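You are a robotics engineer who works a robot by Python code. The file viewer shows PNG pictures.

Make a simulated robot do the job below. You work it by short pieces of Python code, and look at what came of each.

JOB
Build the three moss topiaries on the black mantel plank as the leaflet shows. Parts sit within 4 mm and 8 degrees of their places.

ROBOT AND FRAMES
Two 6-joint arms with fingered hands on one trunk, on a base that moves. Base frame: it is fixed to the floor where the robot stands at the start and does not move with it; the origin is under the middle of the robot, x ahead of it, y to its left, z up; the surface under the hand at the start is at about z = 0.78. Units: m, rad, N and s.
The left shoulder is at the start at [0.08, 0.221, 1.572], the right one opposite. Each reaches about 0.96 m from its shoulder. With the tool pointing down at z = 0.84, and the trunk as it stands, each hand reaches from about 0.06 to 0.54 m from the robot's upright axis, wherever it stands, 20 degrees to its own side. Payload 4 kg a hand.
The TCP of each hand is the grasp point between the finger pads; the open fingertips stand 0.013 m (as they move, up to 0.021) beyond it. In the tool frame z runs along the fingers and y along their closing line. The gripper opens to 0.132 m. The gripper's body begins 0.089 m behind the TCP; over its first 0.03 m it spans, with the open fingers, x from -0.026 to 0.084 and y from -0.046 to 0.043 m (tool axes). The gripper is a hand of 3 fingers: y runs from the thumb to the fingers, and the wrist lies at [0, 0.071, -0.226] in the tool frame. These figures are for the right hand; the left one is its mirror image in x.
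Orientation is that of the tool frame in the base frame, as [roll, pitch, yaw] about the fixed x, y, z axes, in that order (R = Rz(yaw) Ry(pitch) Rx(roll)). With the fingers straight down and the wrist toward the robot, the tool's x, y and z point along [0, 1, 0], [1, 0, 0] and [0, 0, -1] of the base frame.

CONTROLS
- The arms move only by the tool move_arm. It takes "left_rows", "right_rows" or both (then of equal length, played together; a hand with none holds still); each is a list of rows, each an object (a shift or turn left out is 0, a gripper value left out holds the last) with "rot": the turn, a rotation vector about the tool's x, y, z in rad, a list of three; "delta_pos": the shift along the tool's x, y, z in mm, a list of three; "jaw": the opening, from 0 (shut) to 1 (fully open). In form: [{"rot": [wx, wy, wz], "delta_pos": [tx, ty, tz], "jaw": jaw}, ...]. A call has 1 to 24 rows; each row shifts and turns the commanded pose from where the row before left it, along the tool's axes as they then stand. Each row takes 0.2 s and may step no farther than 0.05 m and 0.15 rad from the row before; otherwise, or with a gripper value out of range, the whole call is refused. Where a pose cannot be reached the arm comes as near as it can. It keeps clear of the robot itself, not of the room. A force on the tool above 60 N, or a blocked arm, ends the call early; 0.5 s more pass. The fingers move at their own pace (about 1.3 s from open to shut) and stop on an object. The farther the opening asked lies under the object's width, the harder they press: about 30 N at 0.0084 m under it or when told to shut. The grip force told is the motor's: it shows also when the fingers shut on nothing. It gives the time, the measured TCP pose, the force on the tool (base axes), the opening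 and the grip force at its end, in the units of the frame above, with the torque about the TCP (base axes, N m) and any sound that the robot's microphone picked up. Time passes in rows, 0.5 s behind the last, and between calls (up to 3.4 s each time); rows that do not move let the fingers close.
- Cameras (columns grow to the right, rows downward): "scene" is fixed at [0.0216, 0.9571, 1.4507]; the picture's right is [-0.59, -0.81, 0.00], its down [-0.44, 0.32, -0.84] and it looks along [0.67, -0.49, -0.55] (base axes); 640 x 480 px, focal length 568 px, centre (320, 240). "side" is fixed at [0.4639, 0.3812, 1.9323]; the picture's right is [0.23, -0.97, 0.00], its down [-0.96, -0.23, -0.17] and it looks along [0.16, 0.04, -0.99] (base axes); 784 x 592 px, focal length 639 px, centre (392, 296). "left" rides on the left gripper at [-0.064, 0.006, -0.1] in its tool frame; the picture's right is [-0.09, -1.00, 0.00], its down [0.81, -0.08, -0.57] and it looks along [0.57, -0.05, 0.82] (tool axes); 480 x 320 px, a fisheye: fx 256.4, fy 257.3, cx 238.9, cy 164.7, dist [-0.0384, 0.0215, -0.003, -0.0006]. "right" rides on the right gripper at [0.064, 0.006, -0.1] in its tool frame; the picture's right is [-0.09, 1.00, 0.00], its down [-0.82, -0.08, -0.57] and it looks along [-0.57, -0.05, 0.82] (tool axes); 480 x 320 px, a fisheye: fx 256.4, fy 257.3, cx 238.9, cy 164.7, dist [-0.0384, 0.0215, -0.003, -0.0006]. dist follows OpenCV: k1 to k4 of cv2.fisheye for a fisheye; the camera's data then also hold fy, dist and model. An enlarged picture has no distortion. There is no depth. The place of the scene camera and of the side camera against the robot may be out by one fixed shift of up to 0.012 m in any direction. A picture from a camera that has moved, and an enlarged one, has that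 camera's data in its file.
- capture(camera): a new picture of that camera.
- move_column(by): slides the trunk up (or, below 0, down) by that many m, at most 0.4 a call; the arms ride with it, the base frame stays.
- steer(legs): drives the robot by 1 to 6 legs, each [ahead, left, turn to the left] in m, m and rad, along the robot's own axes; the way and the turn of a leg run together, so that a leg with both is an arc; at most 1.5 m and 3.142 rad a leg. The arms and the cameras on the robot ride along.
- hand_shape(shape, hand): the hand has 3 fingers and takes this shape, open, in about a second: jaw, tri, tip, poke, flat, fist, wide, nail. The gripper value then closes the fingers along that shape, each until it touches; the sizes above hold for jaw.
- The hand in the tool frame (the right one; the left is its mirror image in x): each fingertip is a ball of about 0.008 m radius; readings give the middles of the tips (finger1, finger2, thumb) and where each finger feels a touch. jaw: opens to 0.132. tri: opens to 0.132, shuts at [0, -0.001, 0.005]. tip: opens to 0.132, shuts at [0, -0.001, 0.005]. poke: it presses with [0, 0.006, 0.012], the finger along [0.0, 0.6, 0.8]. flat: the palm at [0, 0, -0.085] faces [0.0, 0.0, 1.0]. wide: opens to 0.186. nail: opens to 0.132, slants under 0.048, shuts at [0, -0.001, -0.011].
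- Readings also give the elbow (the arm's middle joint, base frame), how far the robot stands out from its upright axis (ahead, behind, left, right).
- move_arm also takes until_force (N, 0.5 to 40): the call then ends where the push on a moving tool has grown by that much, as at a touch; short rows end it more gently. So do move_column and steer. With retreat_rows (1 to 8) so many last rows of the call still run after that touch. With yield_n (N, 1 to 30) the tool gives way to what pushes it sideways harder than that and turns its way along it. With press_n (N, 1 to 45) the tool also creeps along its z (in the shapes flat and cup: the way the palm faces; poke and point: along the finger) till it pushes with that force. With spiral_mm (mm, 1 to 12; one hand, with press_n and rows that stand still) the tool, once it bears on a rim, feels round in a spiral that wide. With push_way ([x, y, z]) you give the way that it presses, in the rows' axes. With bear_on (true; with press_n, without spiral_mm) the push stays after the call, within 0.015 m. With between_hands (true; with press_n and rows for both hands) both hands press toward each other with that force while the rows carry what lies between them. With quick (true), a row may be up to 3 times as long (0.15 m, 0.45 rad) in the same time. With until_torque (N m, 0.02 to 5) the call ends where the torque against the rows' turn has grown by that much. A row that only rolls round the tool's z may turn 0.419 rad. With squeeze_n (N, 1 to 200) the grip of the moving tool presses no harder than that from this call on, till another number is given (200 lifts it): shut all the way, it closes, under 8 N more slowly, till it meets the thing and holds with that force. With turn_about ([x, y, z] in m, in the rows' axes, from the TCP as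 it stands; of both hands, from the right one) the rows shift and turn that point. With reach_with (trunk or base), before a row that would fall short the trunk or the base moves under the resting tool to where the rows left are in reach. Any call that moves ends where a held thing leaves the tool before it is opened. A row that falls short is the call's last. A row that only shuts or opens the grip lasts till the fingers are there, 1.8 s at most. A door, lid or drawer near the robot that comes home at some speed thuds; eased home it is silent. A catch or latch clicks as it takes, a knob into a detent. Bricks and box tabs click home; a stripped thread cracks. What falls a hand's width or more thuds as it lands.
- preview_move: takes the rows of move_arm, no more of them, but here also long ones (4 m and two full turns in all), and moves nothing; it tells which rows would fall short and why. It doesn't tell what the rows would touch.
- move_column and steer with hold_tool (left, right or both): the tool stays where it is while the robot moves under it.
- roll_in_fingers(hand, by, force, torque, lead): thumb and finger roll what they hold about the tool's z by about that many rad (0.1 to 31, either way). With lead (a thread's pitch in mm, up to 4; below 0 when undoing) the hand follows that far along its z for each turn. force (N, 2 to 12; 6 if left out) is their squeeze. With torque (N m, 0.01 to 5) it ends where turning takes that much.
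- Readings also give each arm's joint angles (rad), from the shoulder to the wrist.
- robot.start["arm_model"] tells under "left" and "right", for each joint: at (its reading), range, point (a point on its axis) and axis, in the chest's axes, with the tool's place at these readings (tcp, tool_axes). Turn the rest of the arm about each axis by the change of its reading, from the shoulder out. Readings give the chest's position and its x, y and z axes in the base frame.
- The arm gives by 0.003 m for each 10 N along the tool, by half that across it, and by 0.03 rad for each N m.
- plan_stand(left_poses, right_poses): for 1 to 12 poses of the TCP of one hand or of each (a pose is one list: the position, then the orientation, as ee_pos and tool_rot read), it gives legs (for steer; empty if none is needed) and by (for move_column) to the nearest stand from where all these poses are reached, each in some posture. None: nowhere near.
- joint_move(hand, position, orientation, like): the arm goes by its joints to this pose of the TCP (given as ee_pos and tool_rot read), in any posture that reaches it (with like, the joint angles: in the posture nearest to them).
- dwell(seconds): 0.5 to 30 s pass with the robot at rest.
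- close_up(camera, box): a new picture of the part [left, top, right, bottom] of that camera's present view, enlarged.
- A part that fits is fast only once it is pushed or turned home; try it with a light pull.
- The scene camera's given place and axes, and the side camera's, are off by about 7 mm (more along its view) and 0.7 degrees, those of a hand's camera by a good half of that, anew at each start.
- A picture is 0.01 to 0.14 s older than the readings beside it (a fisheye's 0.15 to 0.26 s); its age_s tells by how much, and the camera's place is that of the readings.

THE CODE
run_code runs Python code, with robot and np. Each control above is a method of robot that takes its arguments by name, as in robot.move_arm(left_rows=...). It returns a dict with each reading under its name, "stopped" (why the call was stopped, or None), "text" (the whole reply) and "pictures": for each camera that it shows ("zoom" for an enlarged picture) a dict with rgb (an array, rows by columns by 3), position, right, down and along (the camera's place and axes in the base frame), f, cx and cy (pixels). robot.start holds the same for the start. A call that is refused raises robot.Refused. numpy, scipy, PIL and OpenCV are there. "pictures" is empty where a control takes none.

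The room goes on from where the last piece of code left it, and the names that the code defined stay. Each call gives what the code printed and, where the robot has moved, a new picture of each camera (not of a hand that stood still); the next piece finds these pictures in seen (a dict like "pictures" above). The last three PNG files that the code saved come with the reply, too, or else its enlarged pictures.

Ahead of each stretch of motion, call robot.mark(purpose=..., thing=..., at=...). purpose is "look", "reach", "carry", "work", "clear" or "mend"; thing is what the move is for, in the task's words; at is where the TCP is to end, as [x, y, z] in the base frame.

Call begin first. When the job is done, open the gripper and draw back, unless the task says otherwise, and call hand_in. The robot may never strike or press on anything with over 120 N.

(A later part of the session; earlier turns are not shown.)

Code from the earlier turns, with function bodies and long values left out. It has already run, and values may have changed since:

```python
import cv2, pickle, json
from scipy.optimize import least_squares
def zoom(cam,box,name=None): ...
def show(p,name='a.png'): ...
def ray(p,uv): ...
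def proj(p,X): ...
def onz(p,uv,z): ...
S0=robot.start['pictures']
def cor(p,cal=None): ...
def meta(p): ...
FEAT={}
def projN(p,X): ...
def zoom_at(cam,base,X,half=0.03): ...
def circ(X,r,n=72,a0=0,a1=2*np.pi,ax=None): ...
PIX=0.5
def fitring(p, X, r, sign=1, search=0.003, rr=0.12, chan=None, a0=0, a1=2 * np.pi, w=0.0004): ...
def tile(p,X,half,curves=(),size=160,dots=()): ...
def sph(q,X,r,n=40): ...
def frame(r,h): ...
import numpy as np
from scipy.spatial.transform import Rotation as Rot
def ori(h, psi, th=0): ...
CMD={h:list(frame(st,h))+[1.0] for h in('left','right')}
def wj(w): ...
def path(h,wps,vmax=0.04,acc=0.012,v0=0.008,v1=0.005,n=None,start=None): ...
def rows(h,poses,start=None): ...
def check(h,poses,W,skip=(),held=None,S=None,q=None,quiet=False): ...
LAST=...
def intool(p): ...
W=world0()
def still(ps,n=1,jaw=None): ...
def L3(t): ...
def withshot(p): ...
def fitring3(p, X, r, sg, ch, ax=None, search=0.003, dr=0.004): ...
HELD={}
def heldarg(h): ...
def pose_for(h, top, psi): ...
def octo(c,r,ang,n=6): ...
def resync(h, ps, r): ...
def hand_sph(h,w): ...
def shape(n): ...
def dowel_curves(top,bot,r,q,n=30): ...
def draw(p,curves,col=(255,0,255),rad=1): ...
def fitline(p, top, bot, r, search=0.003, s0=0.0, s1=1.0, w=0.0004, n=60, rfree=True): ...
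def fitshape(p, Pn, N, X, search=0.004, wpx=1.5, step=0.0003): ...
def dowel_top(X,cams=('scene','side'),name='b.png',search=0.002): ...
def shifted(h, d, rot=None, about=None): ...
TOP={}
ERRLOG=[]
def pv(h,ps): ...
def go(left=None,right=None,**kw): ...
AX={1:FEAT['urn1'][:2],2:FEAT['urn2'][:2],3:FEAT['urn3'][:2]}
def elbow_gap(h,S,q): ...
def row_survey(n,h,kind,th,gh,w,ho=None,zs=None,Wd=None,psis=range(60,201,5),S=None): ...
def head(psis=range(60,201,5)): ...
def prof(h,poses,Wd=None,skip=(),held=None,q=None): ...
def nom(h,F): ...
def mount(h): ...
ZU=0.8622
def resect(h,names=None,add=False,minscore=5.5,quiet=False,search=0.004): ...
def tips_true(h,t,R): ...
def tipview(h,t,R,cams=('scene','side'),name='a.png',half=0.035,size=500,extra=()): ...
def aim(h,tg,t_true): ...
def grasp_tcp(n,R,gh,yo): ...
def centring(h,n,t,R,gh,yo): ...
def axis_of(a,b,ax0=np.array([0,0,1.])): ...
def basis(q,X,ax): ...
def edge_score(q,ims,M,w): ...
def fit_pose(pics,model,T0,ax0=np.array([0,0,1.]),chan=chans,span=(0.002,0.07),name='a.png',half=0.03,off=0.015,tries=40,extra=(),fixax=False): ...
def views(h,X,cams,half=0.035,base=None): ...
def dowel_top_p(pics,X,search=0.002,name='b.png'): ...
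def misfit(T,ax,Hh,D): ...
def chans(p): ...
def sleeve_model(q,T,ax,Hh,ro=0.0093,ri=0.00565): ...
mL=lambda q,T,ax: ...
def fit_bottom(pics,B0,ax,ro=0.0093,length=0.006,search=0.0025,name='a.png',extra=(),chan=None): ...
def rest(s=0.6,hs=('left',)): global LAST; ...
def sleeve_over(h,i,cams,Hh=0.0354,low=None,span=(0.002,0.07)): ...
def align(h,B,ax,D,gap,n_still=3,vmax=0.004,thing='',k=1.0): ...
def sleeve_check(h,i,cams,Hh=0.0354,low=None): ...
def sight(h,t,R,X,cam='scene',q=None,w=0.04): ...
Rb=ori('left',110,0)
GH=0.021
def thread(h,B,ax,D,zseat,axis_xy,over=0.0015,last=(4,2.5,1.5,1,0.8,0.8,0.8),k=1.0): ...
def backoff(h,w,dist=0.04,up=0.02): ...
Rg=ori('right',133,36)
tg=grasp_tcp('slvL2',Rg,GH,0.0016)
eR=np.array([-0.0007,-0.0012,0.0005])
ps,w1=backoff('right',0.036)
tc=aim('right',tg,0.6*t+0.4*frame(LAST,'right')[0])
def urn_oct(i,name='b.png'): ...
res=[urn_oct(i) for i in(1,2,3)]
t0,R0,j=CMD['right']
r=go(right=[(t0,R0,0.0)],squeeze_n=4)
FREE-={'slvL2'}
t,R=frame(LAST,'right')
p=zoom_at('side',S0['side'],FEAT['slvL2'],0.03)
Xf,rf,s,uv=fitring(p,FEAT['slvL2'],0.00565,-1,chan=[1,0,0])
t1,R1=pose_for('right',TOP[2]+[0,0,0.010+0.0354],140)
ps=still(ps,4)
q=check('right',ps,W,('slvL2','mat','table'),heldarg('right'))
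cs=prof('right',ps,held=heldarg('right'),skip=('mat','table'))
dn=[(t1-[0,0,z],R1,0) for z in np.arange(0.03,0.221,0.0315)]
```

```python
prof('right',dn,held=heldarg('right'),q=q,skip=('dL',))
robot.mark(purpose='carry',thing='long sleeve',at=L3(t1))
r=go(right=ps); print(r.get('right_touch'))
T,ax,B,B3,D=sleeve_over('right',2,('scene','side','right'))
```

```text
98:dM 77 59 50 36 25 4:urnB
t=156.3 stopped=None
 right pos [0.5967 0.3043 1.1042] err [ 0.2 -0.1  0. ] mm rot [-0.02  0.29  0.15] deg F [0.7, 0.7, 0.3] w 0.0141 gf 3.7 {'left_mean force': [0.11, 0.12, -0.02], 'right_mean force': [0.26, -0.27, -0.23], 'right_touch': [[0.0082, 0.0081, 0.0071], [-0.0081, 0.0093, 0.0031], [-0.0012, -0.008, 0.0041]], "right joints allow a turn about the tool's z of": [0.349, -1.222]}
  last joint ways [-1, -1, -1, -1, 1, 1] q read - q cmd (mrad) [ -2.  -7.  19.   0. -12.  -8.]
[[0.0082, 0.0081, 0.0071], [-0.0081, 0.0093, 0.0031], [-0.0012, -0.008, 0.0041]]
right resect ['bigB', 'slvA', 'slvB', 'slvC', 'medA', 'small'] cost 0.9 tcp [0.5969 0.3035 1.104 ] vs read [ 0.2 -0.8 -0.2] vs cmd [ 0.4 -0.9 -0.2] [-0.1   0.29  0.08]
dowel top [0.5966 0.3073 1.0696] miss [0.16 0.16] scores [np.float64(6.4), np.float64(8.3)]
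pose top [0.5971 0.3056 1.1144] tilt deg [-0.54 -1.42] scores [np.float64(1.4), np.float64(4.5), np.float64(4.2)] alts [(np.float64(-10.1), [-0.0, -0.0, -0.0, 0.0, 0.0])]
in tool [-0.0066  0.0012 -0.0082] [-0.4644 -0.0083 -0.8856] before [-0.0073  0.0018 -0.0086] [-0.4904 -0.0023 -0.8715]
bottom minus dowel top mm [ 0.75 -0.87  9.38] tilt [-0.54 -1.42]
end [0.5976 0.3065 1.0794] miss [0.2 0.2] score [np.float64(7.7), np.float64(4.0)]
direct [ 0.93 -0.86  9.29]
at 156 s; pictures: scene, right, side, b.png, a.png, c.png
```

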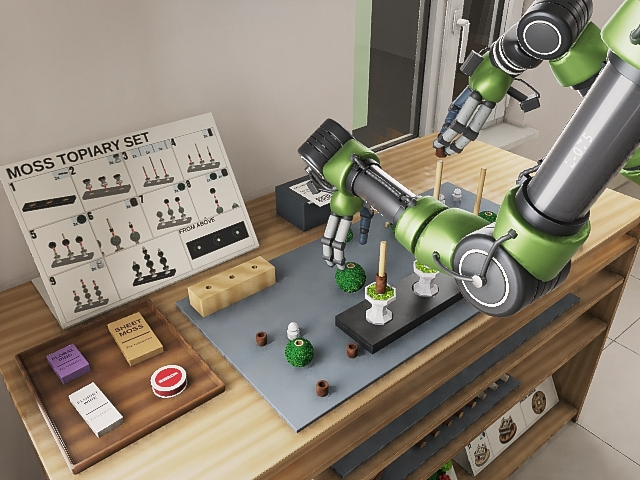

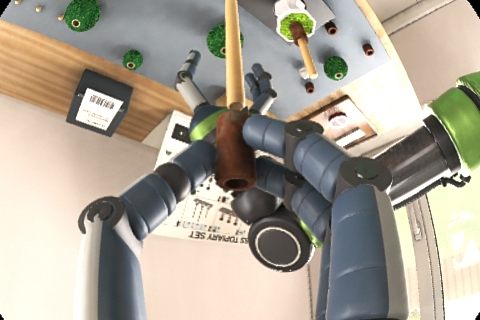

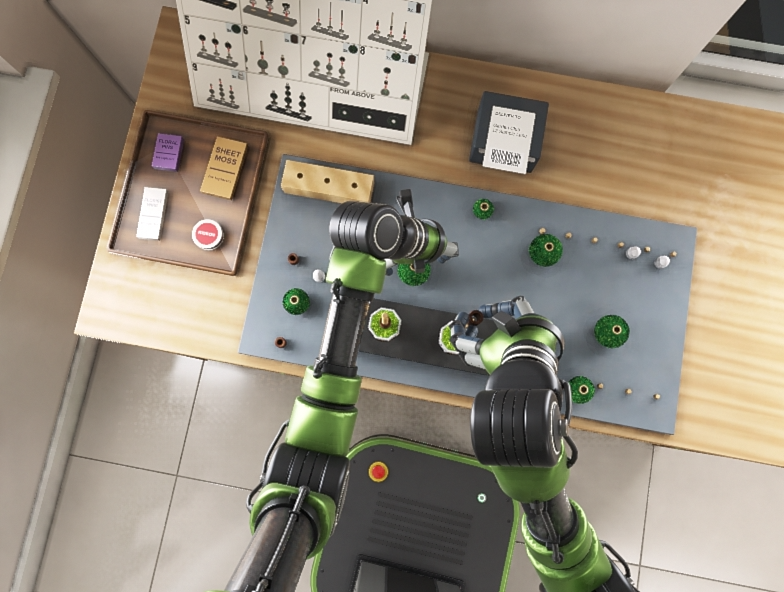

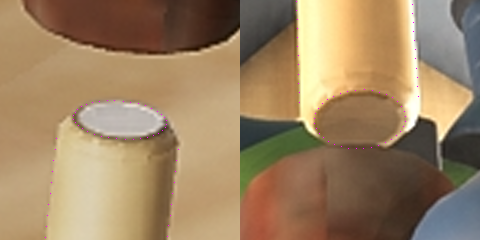

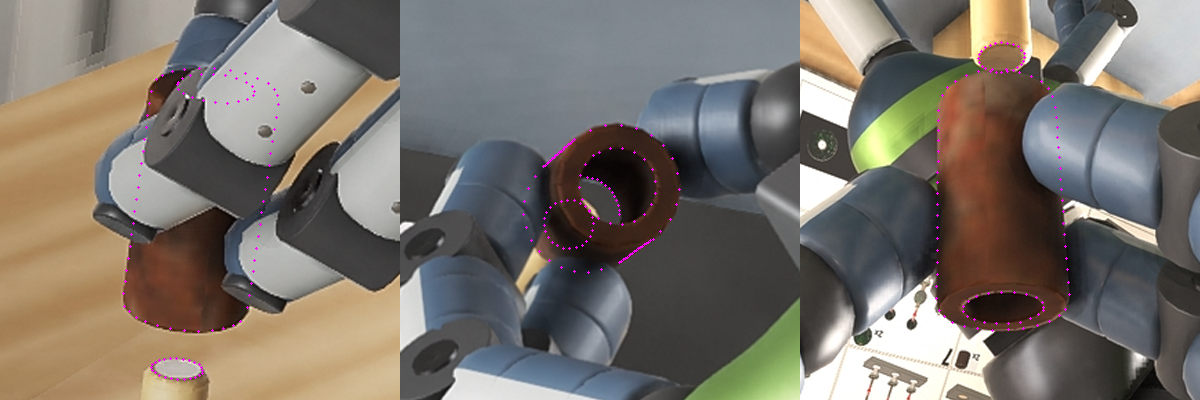

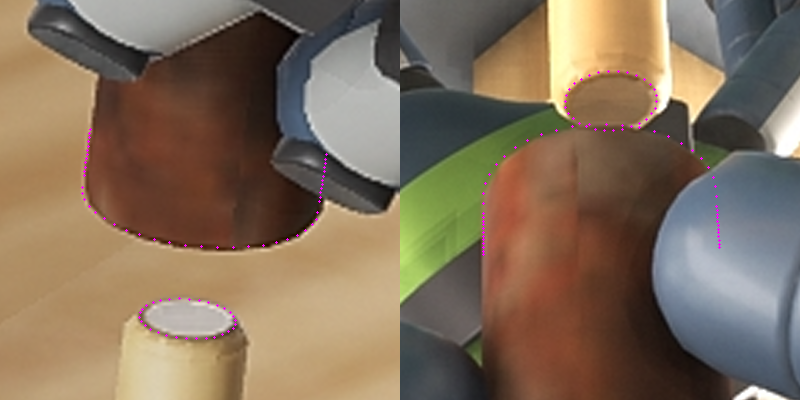

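```python
TOP[2]=D.copy()
ps=thread('right',0.5*(B+B3),ax,D,ZU,AX[2]+[0.0012,0.0007],k=0.7); print(len(ps),max(np.linalg.norm(x['delta_pos']) for x in rows('right',ps)))
cs=prof('right',ps,held=heldarg('right'))
robot.mark(purpose='carry',thing='long sleeve',at=L3(ps[-1][0]))
r=go(right=ps,until_force=2); resync('right',ps,r)
base,t,R=resect('right'); g=HELD['right']; X=t+R@g['top']
pics=views('right',X-[0,0,0.02],('side','right'),0.045,base)
T,ax=fit_pose(pics,mL,X,R@g['ax'],chan=chans,off=0.018,span=(0.001,0.03),tries=10); print('top over urn',T[2]-ZU,(T[:2]-AX[2])*1000)
dowel_top(TOP[2],name='b.png',search=0.003)
```

```text
24 23.1175519732048
16:dL 14 12 11 10 9 7 6 4 3 3 3 3 3 3 3 3 3 3 3 3 3 3 3
t=167.8 stopped=stopped in row 24 (right hand): the force on the tool changed by as much as was asked; the commanded pose now lies on the row's line, as far along as the tool got
 right pos [0.5946 0.3045 0.8874] err [-2.2 -1.6  1.5] mm rot [-0.14  0.38  0.12] deg F [0.0, -0.1, 0.9] w 0.0151 gf 3.8 {'right_touch': [[0.0086, 0.009, 0.0071], [-0.0086, 0.0088, 0.0032], [-0.0015, -0.0066, 0.0037]], "right joints allow a turn about the tool's z of": [1.571, -1.222], 'stopped in row 24 (right hand)': "the force on the tool changed by as much as was asked; the commanded pose now lies on the row's line, as far along as the tool got"}
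  last joint ways [-1, -1, -1, -1, 1, 1] q read - q cmd (mrad) [ -4. -13.  23.   2. -12.  -6.]
right resect ['bigB', 'slvB', 'slvC', 'small'] cost 0.7 tcp [0.5948 0.3042 0.887 ] vs read [ 0.2 -0.3 -0.4] vs cmd [-2.  -2.  -0.4] [-0.17  0.28  0.05]
pose top [0.5944 0.3069 0.8978] tilt deg [-2.41 -1.65] scores [np.float64(2.8), np.float64(2.8)] alts [(np.float64(-5.6), [0.0, 0.0, 0.0, 0.0, 0.0])]
top over urn 0.03557351836649969 [-2.015  -0.1486]
dowel top [0.5939 0.3065 1.0698] miss [0.16 0.16]
at 168 s; pictures: scene, right, side, a.png, b.png
```

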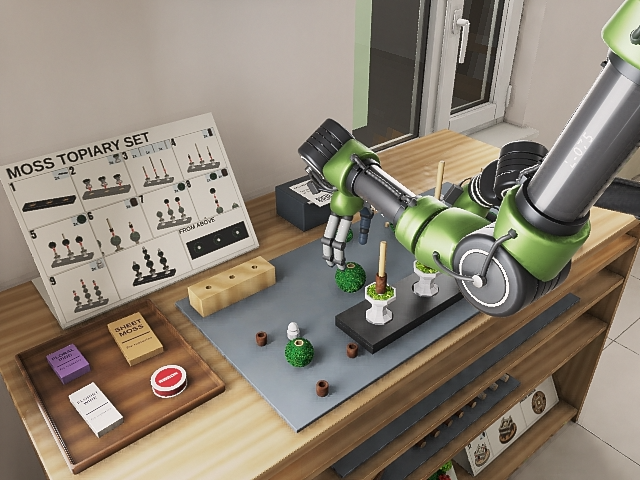

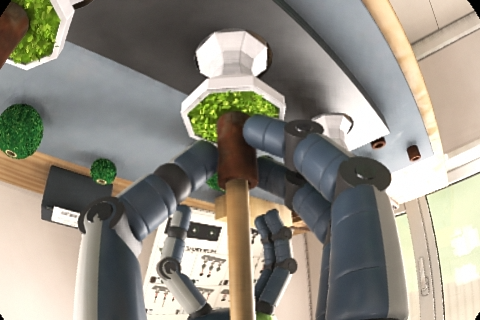

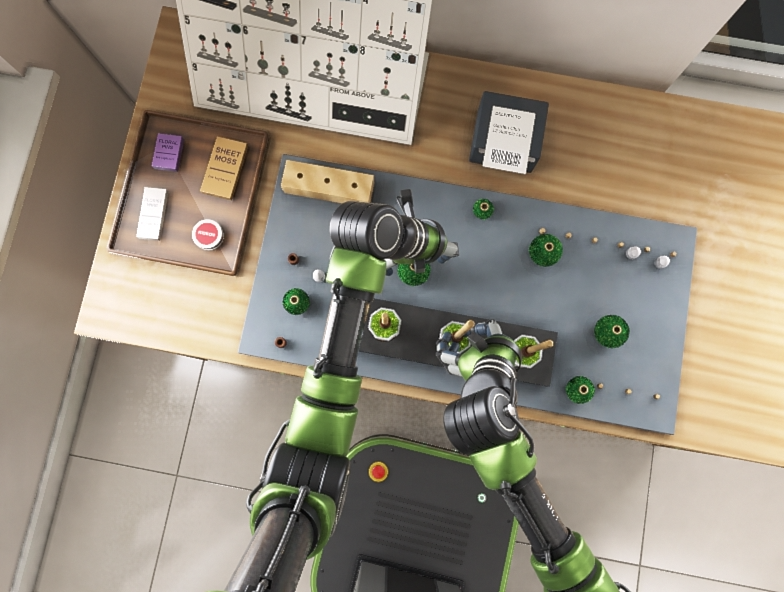

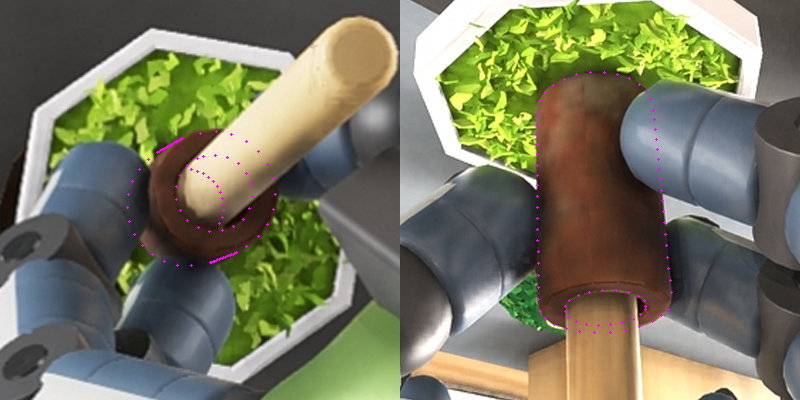

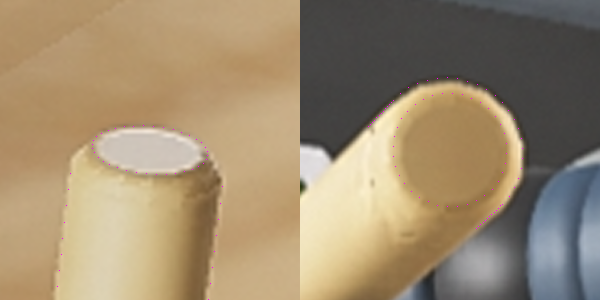

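```python
W['slvL2']=np.r_[AX[2],ZU]; FREE-={'urn2'}
ZB=ZU+0.0354
head(range(100,191,5))
for n in('bigB','bigC'): row_survey(n,'right','pick',31,0.027,0.074,psis=range(100,191,5))
for i in(2,3): row_survey('bigC','right','put',31,0.027,0.074,i,ZB,psis=range(100,191,5))
row_survey('bigA','left','put',0,0.027,0.074,1,ZB,psis=range(100,191,5))
```

```text
100 105 110 115 120 125 130 135 140 145 150 155 160 165 170 175 180 185 190
bigB  r pick  31 -38 -37 -42 -42 -35 -25 -15 -10  -2   6   8  10  12  15  14  J7  J7  J7  J7
bigC  r pick  31  35  39  37  35  32  31  30  29  29  29  30  32  J7  J7  J7  J7  38  39  40
bigC  r put2  31  J6  J6  J6  J6  15  15  15  15  15  15  15  15  15  12   7  -2 -11 -17 -12
bigC  r put3  31  J6  22  22  22  22  22  22  22  22  22  22  22  22  22  22  22  22  22  J7
bigA  l put1   0  25  25  25  25  25  25  25  25  25  25  25  25  25  J7  J7  J7  J7  25  25
at 168 s; pictures: none, as the robot has not moved
```

```python
RgC=ori('right',132,31); tg=grasp_tcp('bigC',RgC,0.027,0.0005); eR=np.array([-0.0012,-0.001,0.0])
ps,w1=backoff('right',0.036,0.045,0.025)
ps+=path('right',[w1,(np.r_[0.535,0.17,0.925],None,wj(0.04),0.05),(np.r_[0.60,0.065,0.92],RgC,wj(0.076),0.04),(tg-eR+[0,0,0.075],RgC,None,0.02),(tg-eR+[0,0,0.05],RgC)],start=ps[-1],vmax=0.04,acc=0.008,v0=0.005,v1=0.002)
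q=check('right',ps,W); cs=prof('right',ps); prof('right',path('right',[(tg,RgC)],start=ps[-1]),q=q)
if cs[3:].min()>0.012:
    robot.mark(purpose='clear',thing='long sleeve',at=L3(ps[-1][0]))
    r=go(right=ps)
    TOP[2]=dowel_top(TOP[2],name='b.png',search=0.003)
```

```text
right n=15 ikerr 0.0000 margin 0.37(J4@7) dq 0.15 clear 3mm dM@4  q [ 0.02 -0.15  0.    1.82 -0.26 -0.85 -2.04]
6:urnB 8:slvL2 10 16:dM 2 17 35 50 52 62:slvL3 53:bigC 48 40 29 25
19:bigC 11 8 8
at 168 s; pictures: none, as the robot has not moved
```

```python
ps,w1=backoff('right',0.036,0.03,0.015)
ps+=path('right',[w1,(np.r_[0.522,0.255,0.925],None,None,0.03),(np.r_[0.535,0.14,0.925],None,wj(0.04),0.05),(np.r_[0.61,0.06,0.915],RgC,wj(0.076),0.04),(tg-eR+[0,0,0.075],RgC,None,0.02),(tg-eR+[0,0,0.05],RgC)],start=ps[-1],vmax=0.04,acc=0.008,v0=0.005,v1=0.002)
q=check('right',ps,W); cs=prof('right',ps)
if cs[3:].min()>0.012:
    robot.mark(purpose='clear',thing='long sleeve',at=L3(ps[-1][0]))
    r=go(right=ps)
    TOP[2]=dowel_top(TOP[2],name='b.png',search=0.003)
```

```text
right n=16 ikerr 0.0000 margin 0.34(J4@7) dq 0.16 clear 6mm urnB@0  q [ 0.02 -0.15  0.    1.82 -0.26 -0.85 -2.04]
6:urnB 8:slvL2 10 23:dM 28 35 37 49 58 57:slvL3 64 52:bigC 47 39 29 25
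t=172.3 stopped=None
 right pos [0.6764 0.0378 0.8668] err [ 0.7 -2.4 -2.2] mm rot [-0.11  0.68  0.25] deg F [0.0, -0.3, 0.0] w 0.0763 gf 0.0 {"right joints allow a turn about the tool's z of": [1.92, -0.524]}
  last joint ways [1, 1, -1, -1, 1, 1] q read - q cmd (mrad) [  7.  -5.   9.  10.  -5. -17.]
dowel top [0.5961 0.307  1.0698] miss [0.15 0.15]
at 172 s; pictures: scene, right, side, b.png
```

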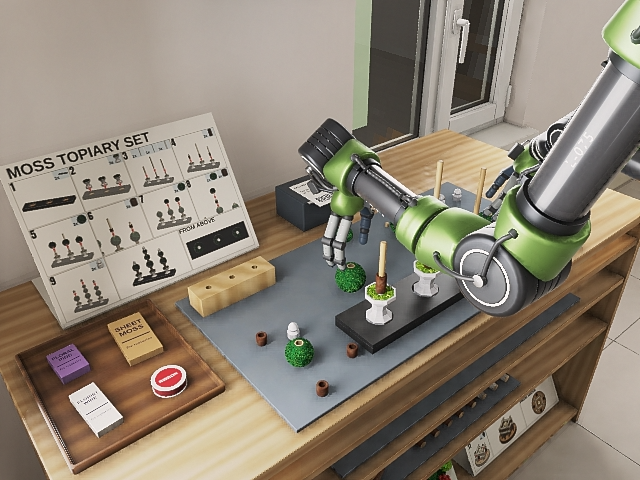

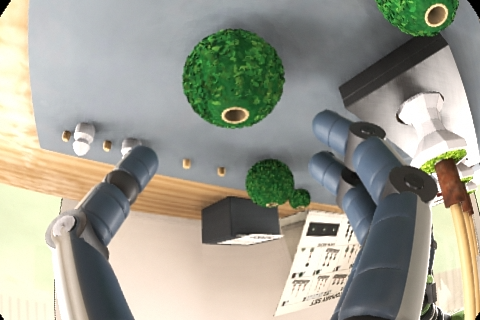

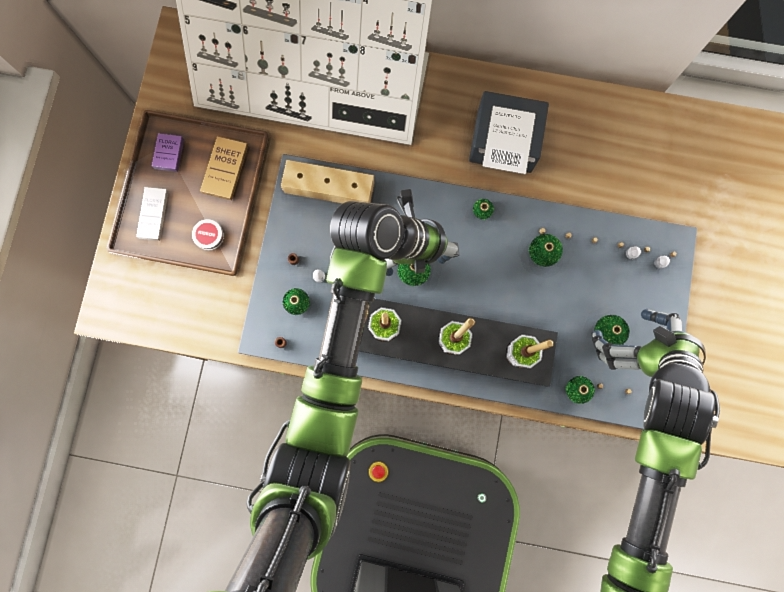

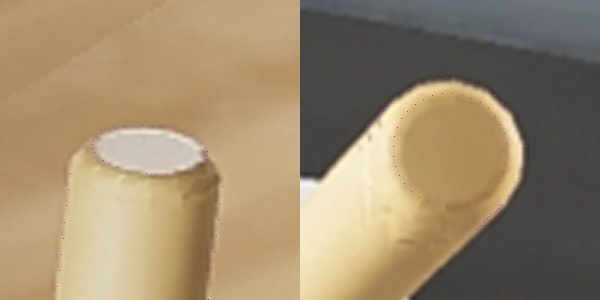

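```python
base,t,R=resect('left')
tg=grasp_tcp('bigA',Rb,0.027,0.0005); tc=aim('left',tg,0.5*(t+frame(LAST,'left')[0]))
ps=still(path('left',[(tc,Rb,wj(0.07))],vmax=0.018,acc=0.005,v0=0.006,v1=0.002),3); cs=prof('left',ps)
robot.mark(purpose='reach',thing='big moss ball',at=L3(tg))
r=go(left=ps)
base,t,R=resect('left'); d=centring('left','bigA',t,R,0.027,0.0005); centring('left','bigA',*frame(LAST,'left'),0.027,0.0005)
BR={'big':0.0285,'med':0.0228,'sma':0.0172}
def ball_ref(h,n,t,R):
    Hh=shape(n)[2]; c=R.T@(FEAT[n]-[0,0,Hh/2]-t); a=R.T@[0,0,1.]; b=cor(intool(dict(meta(S0[h]),cam=h)))
    uv=proj(b,c); hw=BR[n[:3]]*1.25/np.linalg.norm(c-b['position'])*256; box=[round(uv[0]-hw),round(uv[1]-hw),round(uv[0]+hw),round(uv[1]+hw)]
    p=intool(zoom(h,box)); 
    top,s,_=fitring3(p,c+a*Hh/2,0.00715,1,[0.6,0,0.4],ax=a,search=0.002,dr=0.002); print('ring in tool',top,'from map',c+a*Hh/2,'score %.1f'%s)
    q=cor(p); o,dv=ray(q,proj(q,top)); top=o+dv*((c+a*Hh/2-o)@dv)   # bearing from the picture, range from the map
    return dict(n=n,box=box,p=p,c=top-a*Hh/2,a=a,H=Hh,r=BR[n[:3]])
def ball_track(h,ref,name='a.png'):
    p0=ref['p']; p1=intool(zoom(h,ref['box'])); q=cor(p0); c,rad=ref['c'],ref['r']
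    def gray(p):
        g=np.log(p['rgb'][...,1].astype(np.float32)+8); g=g-cv2.GaussianBlur(g,(0,0),12); g/=np.sqrt(cv2.GaussianBlur(g*g,(0,0),20))+0.03; return np.clip(128+50*g,0,255).astype(np.uint8)
    def green(p): 
        a=cv2.GaussianBlur(p['rgb'].astype(np.float32),(0,0),2); return (a[...,1]>1.15*a[...,2])&(a[...,1]>1.1*a[...,0])
    m=np.zeros(p0['rgb'].shape[:2],np.uint8); cv2.fillPoly(m,[np.round(projN(q,sph(q,c,rad*0.9))).astype(np.int32)],255); m[~(green(p0)&green(p1))]=0; m=cv2.erode(m,np.ones((9,9),np.uint8))
    g0,g1=gray(p0),gray(p1); f=cv2.goodFeaturesToTrack(g0,500,0.01,7,mask=m)
    f1,ok,_=cv2.calcOpticalFlowPyrLK(g0,g1,f,None,winSize=(25,25),maxLevel=3); fb,ok2,_=cv2.calcOpticalFlowPyrLK(g1,g0,f1,None,winSize=(25,25),maxLevel=3)
    k=(ok[:,0]>0)&(ok2[:,0]>0)&(np.linalg.norm((fb-f)[:,0],axis=1)<1); u0,u1=f[k,0]+PIX,f1[k,0]+PIX; X=[]
    for u in u0:
        o,dv=ray(q,u); b=(c-o)@dv; X.append(o+dv*(b-np.sqrt(max(0,rad**2-((c-o)@(c-o)-b*b)))))
    X=np.array(X)-c
    s=least_squares(lambda v:(projN(q,Rot.from_rotvec(v[3:]).apply(X)+c+v[:3])-u1).ravel(),np.zeros(6),loss='cauchy',f_scale=0.7,x_scale=[.001]*3+[.03]*3); v=s.x
    a=Rot.from_rotvec(v[3:]).apply(ref['a']); cc=c+v[:3]; top=cc+a*ref['H']/2
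    rt,sc_,_=fitring3(p1,top,0.00715,1,[0.6,0,0.4],ax=a,search=0.0012,dr=0.001); o,dv=ray(q,proj(q,rt))
    print('track n=%d res %.2fpx shift mm'%(k.sum(),np.median(np.abs(s.fun))),np.round(v[:3]*1000,2),'turn deg',np.round(np.degrees(v[3:]),2),'ring miss mm %.2f'%(np.linalg.norm(np.cross(top-o,dv))*1000))
    if name: show(draw(p1,[circ(top,0.00715,30,ax=a),sph(q,cc,rad,60)]),name)
    return top,a
REF={'left':ball_ref('left','bigA',t,R)}
tipview('left',t,R,cams=('scene','left'),size=440,half=0.055,extra=[circ(FEAT['bigA'],0.00715,30)])
```

```text
left resect ['bigA', 'slvA', 'slvB', 'medA', 'small'] cost 0.9 tcp [0.7037 0.4034 0.8785] vs read [ 0.9 -0.5 -0.3] vs cmd [1.1 1.9 0.8] [-0.4  -0.03  0.34]
30:bigA 21 11 6 4 4 4 4 4
t=174.2 stopped=None
 left pos [0.7013 0.401  0.8202] err [-0.7  1.7  1.5] mm rot [-0.34 -0.    0.2 ] deg F [0.4, -0.4, -0.9] w 0.0713 gf 0.1 {'left_mean force': [0.1, -0.23, -0.21], 'right_mean force': [-0.22, -0.05, 0.2], "left joints allow a turn about the tool's z of": [1.222, -0.873]}
  last joint ways [-1, 1, -1, 1, 1, -1] q read - q cmd (mrad) [  4. -12.  28.   4.  -8.   7.]
left resect ['bigA'] cost 1.3 tcp [0.7025 0.4007 0.8199] vs read [ 1.2 -0.3 -0.3] vs cmd [0.5 1.4 1.2] [-0.41 -0.06  0.36]
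to go (across, along closing, up) mm [-0.4  0.8 -0.2]
to go (across, along closing, up) mm [-1.4  0.  -0.5]
ring in tool [-0.0003  0.001  -0.0222] from map [-0.0004  0.0011 -0.0221] score 9.0
at 174 s; pictures: scene, left, side, a.png
```

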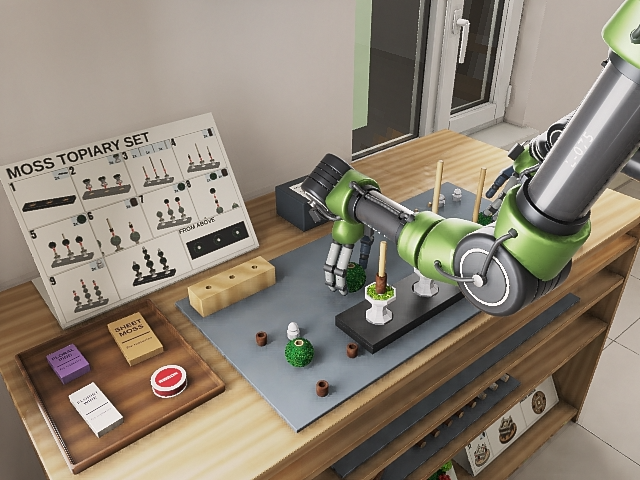

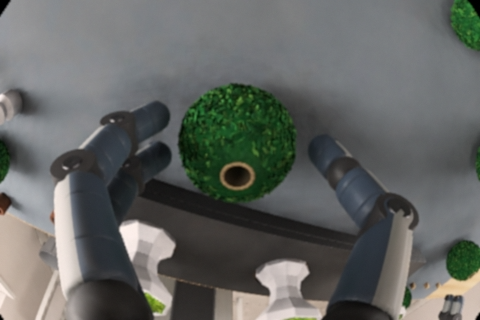

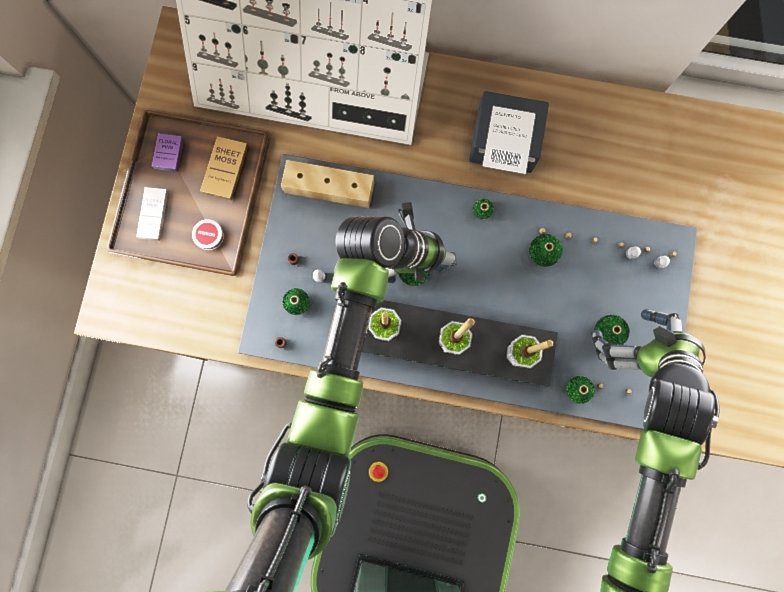

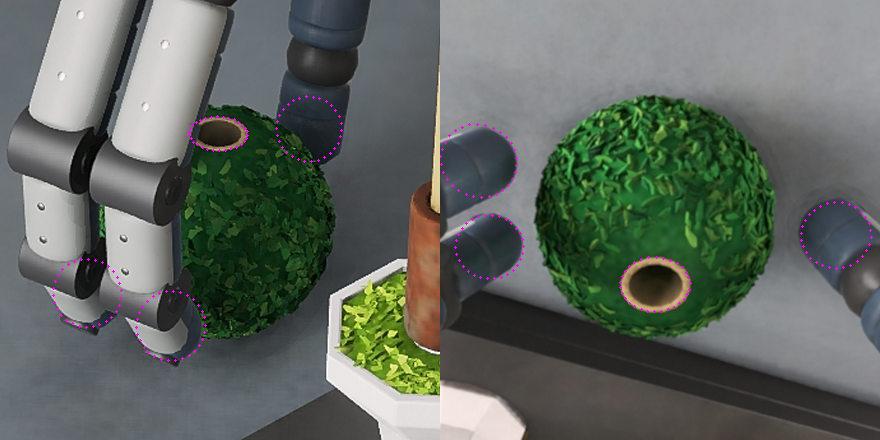

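```python
t0,R0,j=CMD['left']
robot.mark(purpose='reach',thing='big moss ball',at=L3(tg))
r=go(left=[(t0,R0,0.0)],squeeze_n=5); FREE-={'bigA'}
top,a=ball_track('left',REF['left']); HELD['left']=dict(n='bigA',top=top,ax=a,th=0)
TOP[1]=dowel_top(TOP[1],name=None)
t1,R1=pose_for('left',TOP[1]+[0,0,0.012+0.054],120)
ps=path('left',[(np.r_[t0[:2],0.99],None,None,0.06),(t1+[0.01,0,0.022],R1,None,0.025),(t1,R1)],vmax=0.04,acc=0.008,v0=0.005,v1=0.002); ps=still(ps,4)
q=check('left',ps,W,('bigA','mat','table'),heldarg('left')); cs=prof('left',ps,held=heldarg('left'),skip=('mat','table'))
```

```text
t=175.7 stopped=None
 left pos [0.7015 0.4015 0.8204] err [-0.5  2.2  1.7] mm rot [-0.34 -0.    0.2 ] deg F [-0.1, 0.6, -0.1] w 0.0522 gf 4.9 {'left_mean force': [-0.42, 0.01, -0.03], 'left_touch': [[-0.0098, 0.0282, 0.0033], [0.0093, 0.0295, 0.0038], [0.0009, -0.0277, 0.0036]], 'right_mean force': [-0.05, -0.01, -0.03], "left joints allow a turn about the tool's z of": [1.222, -0.873]}
  last joint ways [0, 0, 0, 0, 0, 0] q read - q cmd (mrad) [  4. -13.  29.   4.  -9.   7.]
track n=500 res 0.06px shift mm [ 0.23 -1.06 -0.44] turn deg [-0.4   0.    0.14] ring miss mm 0.01
dowel top [0.5913 0.4264 0.9619] miss [0.16 0.16]
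left n=16 ikerr 0.0000 margin 0.20(J6@8) dq 0.13 clear 30mm dS@11 held 9mm dS@11 q [ 0.08 -0.01  0.    2.18  0.65 -1.77  2.28]
31:plank 39 50:urnA 60 69:dS 65 52 42 47 48 43 40 40 40 40 40
at 176 s; pictures: scene, left, side, a.png
```

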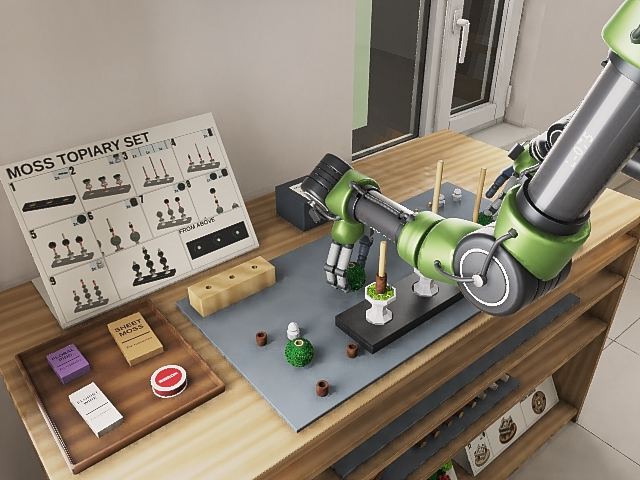

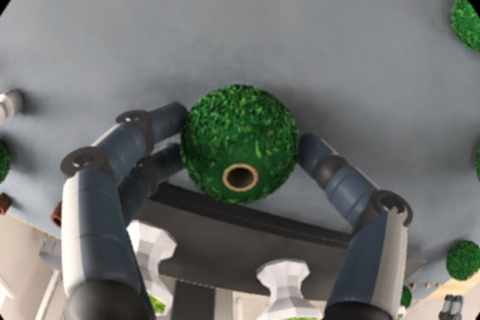

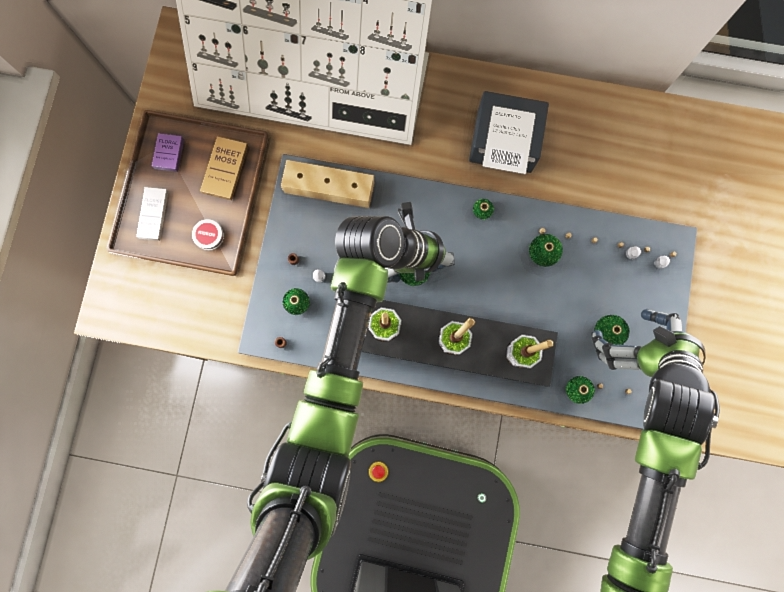

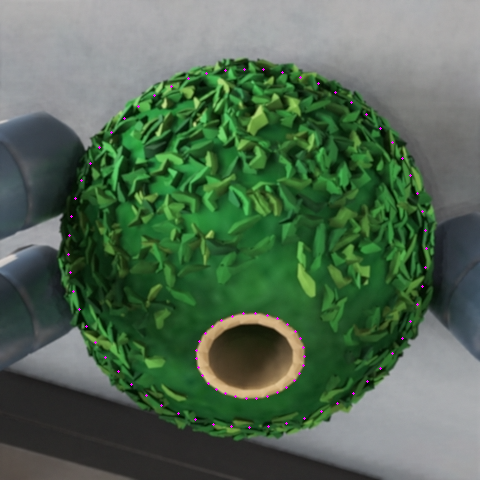

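```python
def ball_over(h,i,cams=('scene','side'),zvis=None):
    ref=REF[h]; top,a=ball_track(h,ref,None); g=HELD[h]; g['top'],g['ax']=top,a; Hh=ref['H']
    base,t,R=resect(h); X=t+R@top; ax=R@a; D=TOP[i].copy()
    # dowel shaft in the hand picture: sideways error of the resection there
    lo=np.r_[AX[i],ZU]; s=lambda z:lo+(D-lo)*(z-ZU)/(D[2]-ZU)
    p=withshot(zoom_at(h,base,X-[0,0,Hh],0.07)); q=cor(p); cen=X-ax*Hh/2; zs=[]
    for z in np.arange(D[2]-0.003,STACK[i]+0.003,-0.002):
        o=q['position']; dv=s(z)-o; dv/=np.linalg.norm(dv)
        if np.linalg.norm(np.cross(cen-o,dv))>ref['r']+0.003 and 4<proj(cor(base),s(z))[1]<316: zs.append(z)
    corr=np.zeros(3); cur=[]
    if len(zs)>3:
        za,zb=zs[0],max(zs[-1],zs[0]-0.04); p=withshot(zoom_at(h,base,s((za+zb)/2),0.03))
        a_,b_,rr,sc_,e=fitline(p,s(za),s(zb),0.005,0.002,rfree=False); corr=-((a_-s(za))+(b_-s(zb)))/2; print('shaft offset in hand picture mm',round((a_-s(za))@e*1000,2),round((b_-s(zb))@e*1000,2),'score %.1f'%sc_)
        if sc_<4: corr*=0
    Xh=X+corr; rs=[(q['position']+corr,(X-q['position'])/np.linalg.norm(X-q['position']))]; ts=[]; Xs=[]
    for cm in cams:
        pc=zoom_at(cm,S0[cm],cen,0.05); Xf,rf,sc_,uv=fitring(pc,Xh,0.00715,1,search=0.002,rr=0.02,chan=[0.6,0,0.4]); print(' ',cm,'ring vs hand estimate',np.round((Xf-Xh)[:2]*1000,2),'score %.1f'%sc_)
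        if sc_>7: rs.append(ray(cor(pc),uv))
        Xs.append(pc)
    if len(rs)>1:
        A=np.eye(3)*0.12; b=A@Xh
        for o,dv in rs: M=np.eye(3)-np.outer(dv,dv); A=A+M; b=b+M@o
        X2=np.linalg.solve(A,b)
    else: X2=Xh
    print('top',X2,'vs hand',np.round((X2-Xh)*1000,2)); B=misfit(X2,ax,Hh,D)
    for pc in Xs+[withshot(zoom_at(h,base,cen-[0,0,0.015],0.06))]:
        qq=cor(pc); Xc=cen-[0,0,0.012]; half=0.05; size=420; t_=tile(pc,Xc,half,[],size); sc_=size/(2*half/((Xc-qq['position'])@qq['along'])*qq['f'])
        for C in [circ(X2,0.00715,24,ax=ax),sph(qq,X2-ax*Hh/2,ref['r']+0.0005,60),circ(D,0.0038,20)]+dowel_curves(D,s(D[2]-0.04),0.005,qq,12):
            for u in (projN(qq,C)-proj(qq,Xc))*sc_+size/2-.5: cv2.circle(t_,(int(round(u[0])),int(round(u[1]))),1,(255,0,255),-1)
        ts.append(t_)
    show(np.hstack(ts),'a.png'); return X2,ax,B,D
STACK={1:ZB,2:ZB,3:ZB}
robot.mark(purpose='carry',thing='big moss ball',at=L3(t1))
r=go(left=ps)
T,ax,B,D=ball_over('left',1)
```

```text
t=179.0 stopped=None
 left pos [0.5903 0.4302 1.0066] err [-0.9  3.9  1.2] mm rot [-0.13  0.03  0.4 ] deg F [-0.9, -0.1, -0.1] w 0.0524 gf 4.7 {'left_mean force': [-0.26, 0.2, 0.02], 'left_touch': [[-0.0098, 0.0267, 0.0038], [0.009, 0.0282, 0.0043], [0.0008, -0.0276, 0.004]], 'right_mean force': [-0.06, 0.05, 0.01], "left joints allow a turn about the tool's z of": [0.349, -0.698]}
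  last joint ways [1, -1, 1, -1, 1, -1] q read - q cmd (mrad) [11. -8. 18.  5. -8.  3.]
track n=479 res 0.28px shift mm [ 0.14 -0.79 -0.85] turn deg [-0.08 -0.01  0.35] ring miss mm 0.07
left resect ['bigB', 'bigC', 'slvB', 'slvC'] cost 0.5 tcp [0.5909 0.4298 1.0062] vs read [ 0.6 -0.4 -0.4] vs cmd [-0.3  3.5  0.9] [-0.2   0.07  0.37]
  scene ring vs hand estimate [1.14 3.36] score 2.9
  side ring vs hand estimate [3.78 1.7 ] score 3.2
top [0.5908 0.4304 1.0292] vs hand [0. 0. 0.]
bottom minus dowel top mm [-0.36  3.58 13.3 ] tilt [-0.1   0.47]
at 179 s; pictures: scene, left, side, a.png
```

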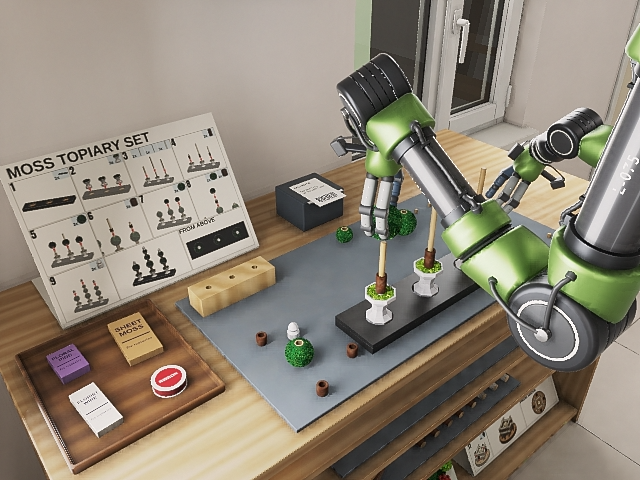

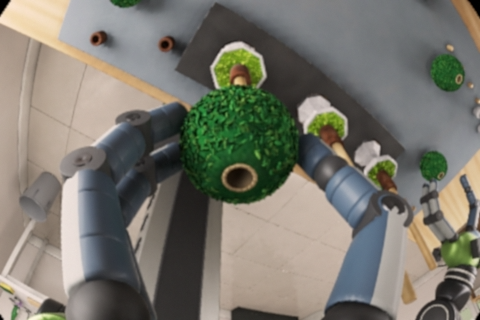

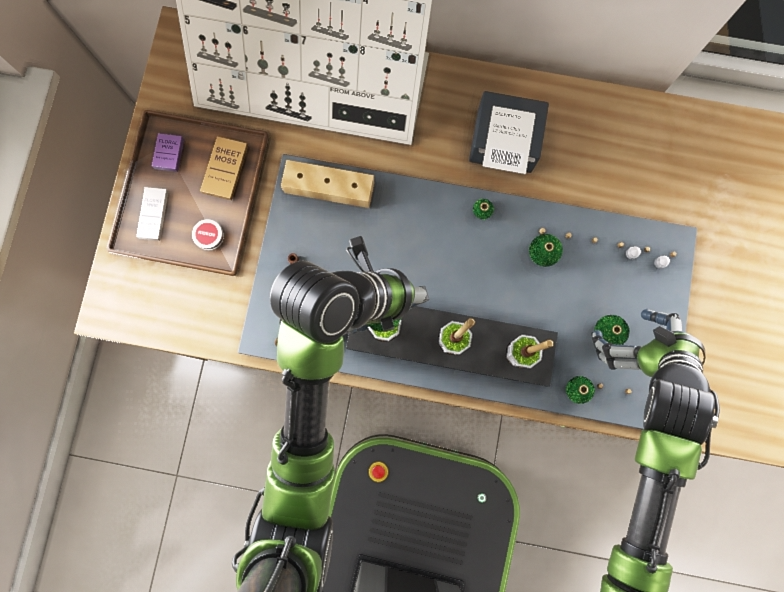

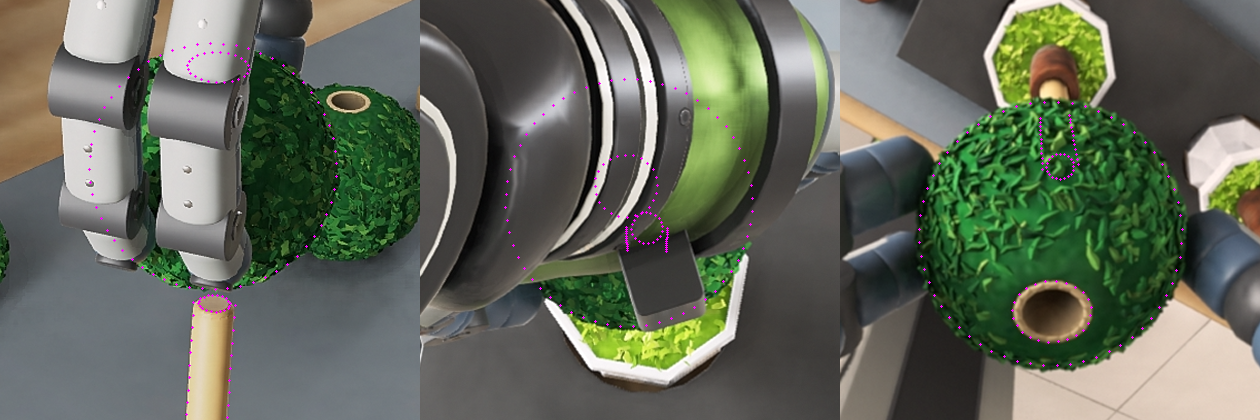

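```python
r=align('left',B,ax,D,0.003,vmax=0.005,thing='big moss ball')
T,ax,B,D=ball_over('left',1)
t,R=frame(LAST,'left'); g=HELD['left']; print('by reading'); misfit(t+R@g['top'],R@g['ax'],0.054,D)
```

```text
t=180.5 stopped=None
 left pos [0.5918 0.4239 0.9955] err [0.2 1.4 0.5] mm rot [-0.6  -0.07  0.4 ] deg F [0.0, 0.3, -0.2] w 0.0524 gf 5.1 {'left_mean force': [0.11, 0.1, -0.29], 'left_touch': [[-0.0097, 0.0277, 0.0045], [0.0095, 0.0282, 0.004], [0.0012, -0.0281, 0.0046]], 'right_mean force': [-0.02, -0.03, 0.19], "left joints allow a turn about the tool's z of": [0.349, -0.698]}
  last joint ways [-1, -1, -1, -1, 1, -1] q read - q cmd (mrad) [11. -5. 17. 14. -6.  7.]
track n=481 res 0.28px shift mm [ 0.14 -0.78 -0.85] turn deg [-0.09  0.    0.36] ring miss mm 0.08
left resect ['bigB', 'bigC', 'slvB', 'slvC'] cost 0.7 tcp [0.5924 0.4242 0.9958] vs read [0.6 0.3 0.3] vs cmd [0.7 1.7 0.7] [-0.64  0.01  0.38]
  scene ring vs hand estimate [0.15 4.15] score 2.9
  side ring vs hand estimate [-0.76  2.08] score 1.6
top [0.5923 0.4248 1.0187] vs hand [0. 0. 0.]
bottom minus dowel top mm [ 1.08 -2.08  2.81] tilt [-0.05  0.44]
by reading
bottom minus dowel top mm [ 0.57 -2.31  2.56] tilt [-0.13  0.39]
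at 181 s; pictures: scene, left, side, a.png
```

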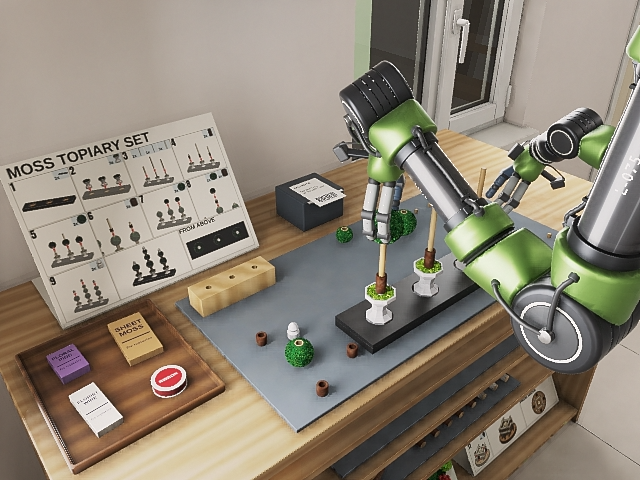

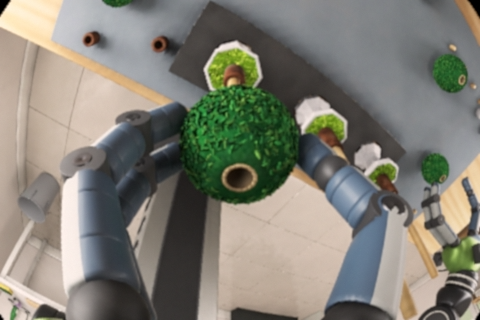

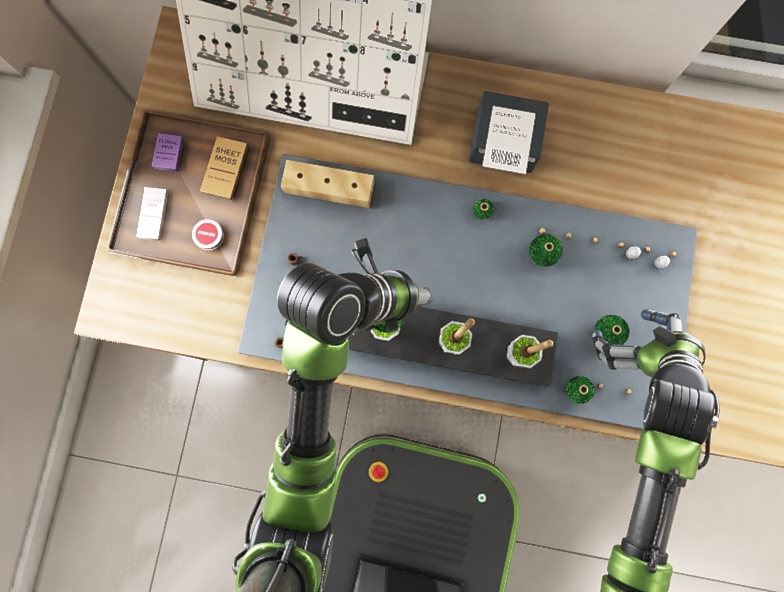

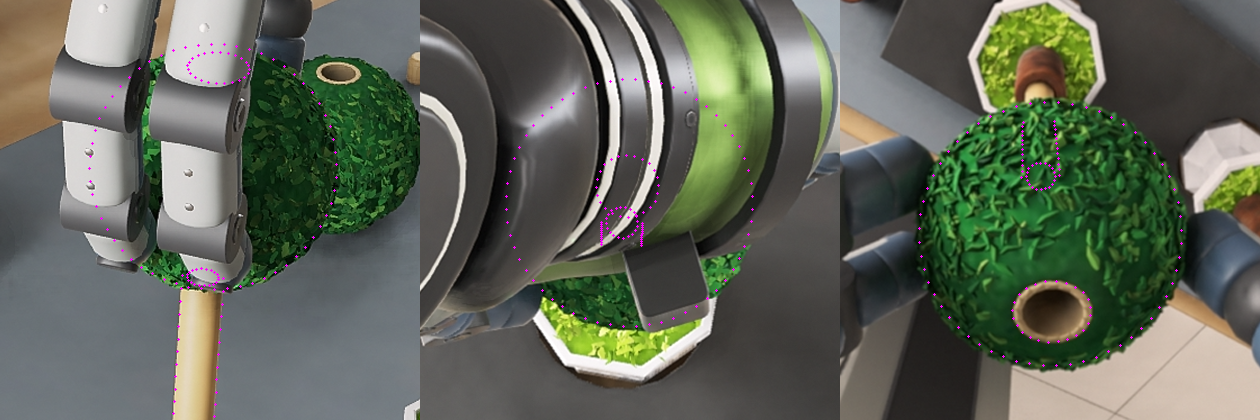

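```python
Rprev=ERRLOG[-2]['cmd'][1]; t0,R0,j=CMD['left']; rv=Rot.from_matrix(Rprev@R0.T).as_rotvec(); print(np.degrees(rv))
t1,R1=shifted('left',np.array([-0.0003,0.0,0.0]),rv,B)
ps=path('left',[(t1,R1)],vmax=0.0015,v0=0.001,v1=0.001)
robot.mark(purpose='carry',thing='big moss ball',at=L3(t1))
r=go(left=still(ps,2))
T,ax,B,D=ball_over('left',1)
t,R=frame(LAST,'left'); print('by reading'); Bv=misfit(t+R@g['top'],R@g['ax'],0.054,D)
```

```text
[-0.4736 -0.0993  0.    ]
t=181.4 stopped=None
 left pos [0.5917 0.4252 0.9958] err [0.4 2.5 0.8] mm rot [-0.13  0.03  0.4 ] deg F [-0.6, 0.3, -0.2] w 0.0524 gf 4.5 {'left_mean force': [-0.36, 0.12, -0.28], 'left_touch': [[-0.0098, 0.0275, 0.0045], [0.0088, 0.028, 0.0042], [0.0006, -0.0278, 0.004]], 'right_mean force': [-0.16, -0.01, 0.03], "left joints allow a turn about the tool's z of": [0.349, -0.698]}
  last joint ways [1, 0, 0, 1, 0, 0] q read - q cmd (mrad) [  8.  -5.  18.   5. -10.   8.]
track n=478 res 0.28px shift mm [ 0.14 -0.79 -0.84] turn deg [-0.08  0.    0.36] ring miss mm 0.07
left resect ['bigB', 'bigC', 'slvB', 'slvC'] cost 0.6 tcp [0.5917 0.4252 0.9961] vs read [ 0.  -0.   0.3] vs cmd [0.4 2.4 1.1] [-0.22  0.05  0.36]
  scene ring vs hand estimate [0.09 4.32] score 2.9
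  side ring vs hand estimate [3.06 2.2 ] score 1.7
top [0.5916 0.4258 1.0191] vs hand [0. 0. 0.]
bottom minus dowel top mm [ 0.47 -1.11  3.15] tilt [-0.11  0.49]
by reading
bottom minus dowel top mm [ 0.47 -1.01  2.85] tilt [-0.13  0.4 ]
at 181 s; pictures: scene, side, a.png
```

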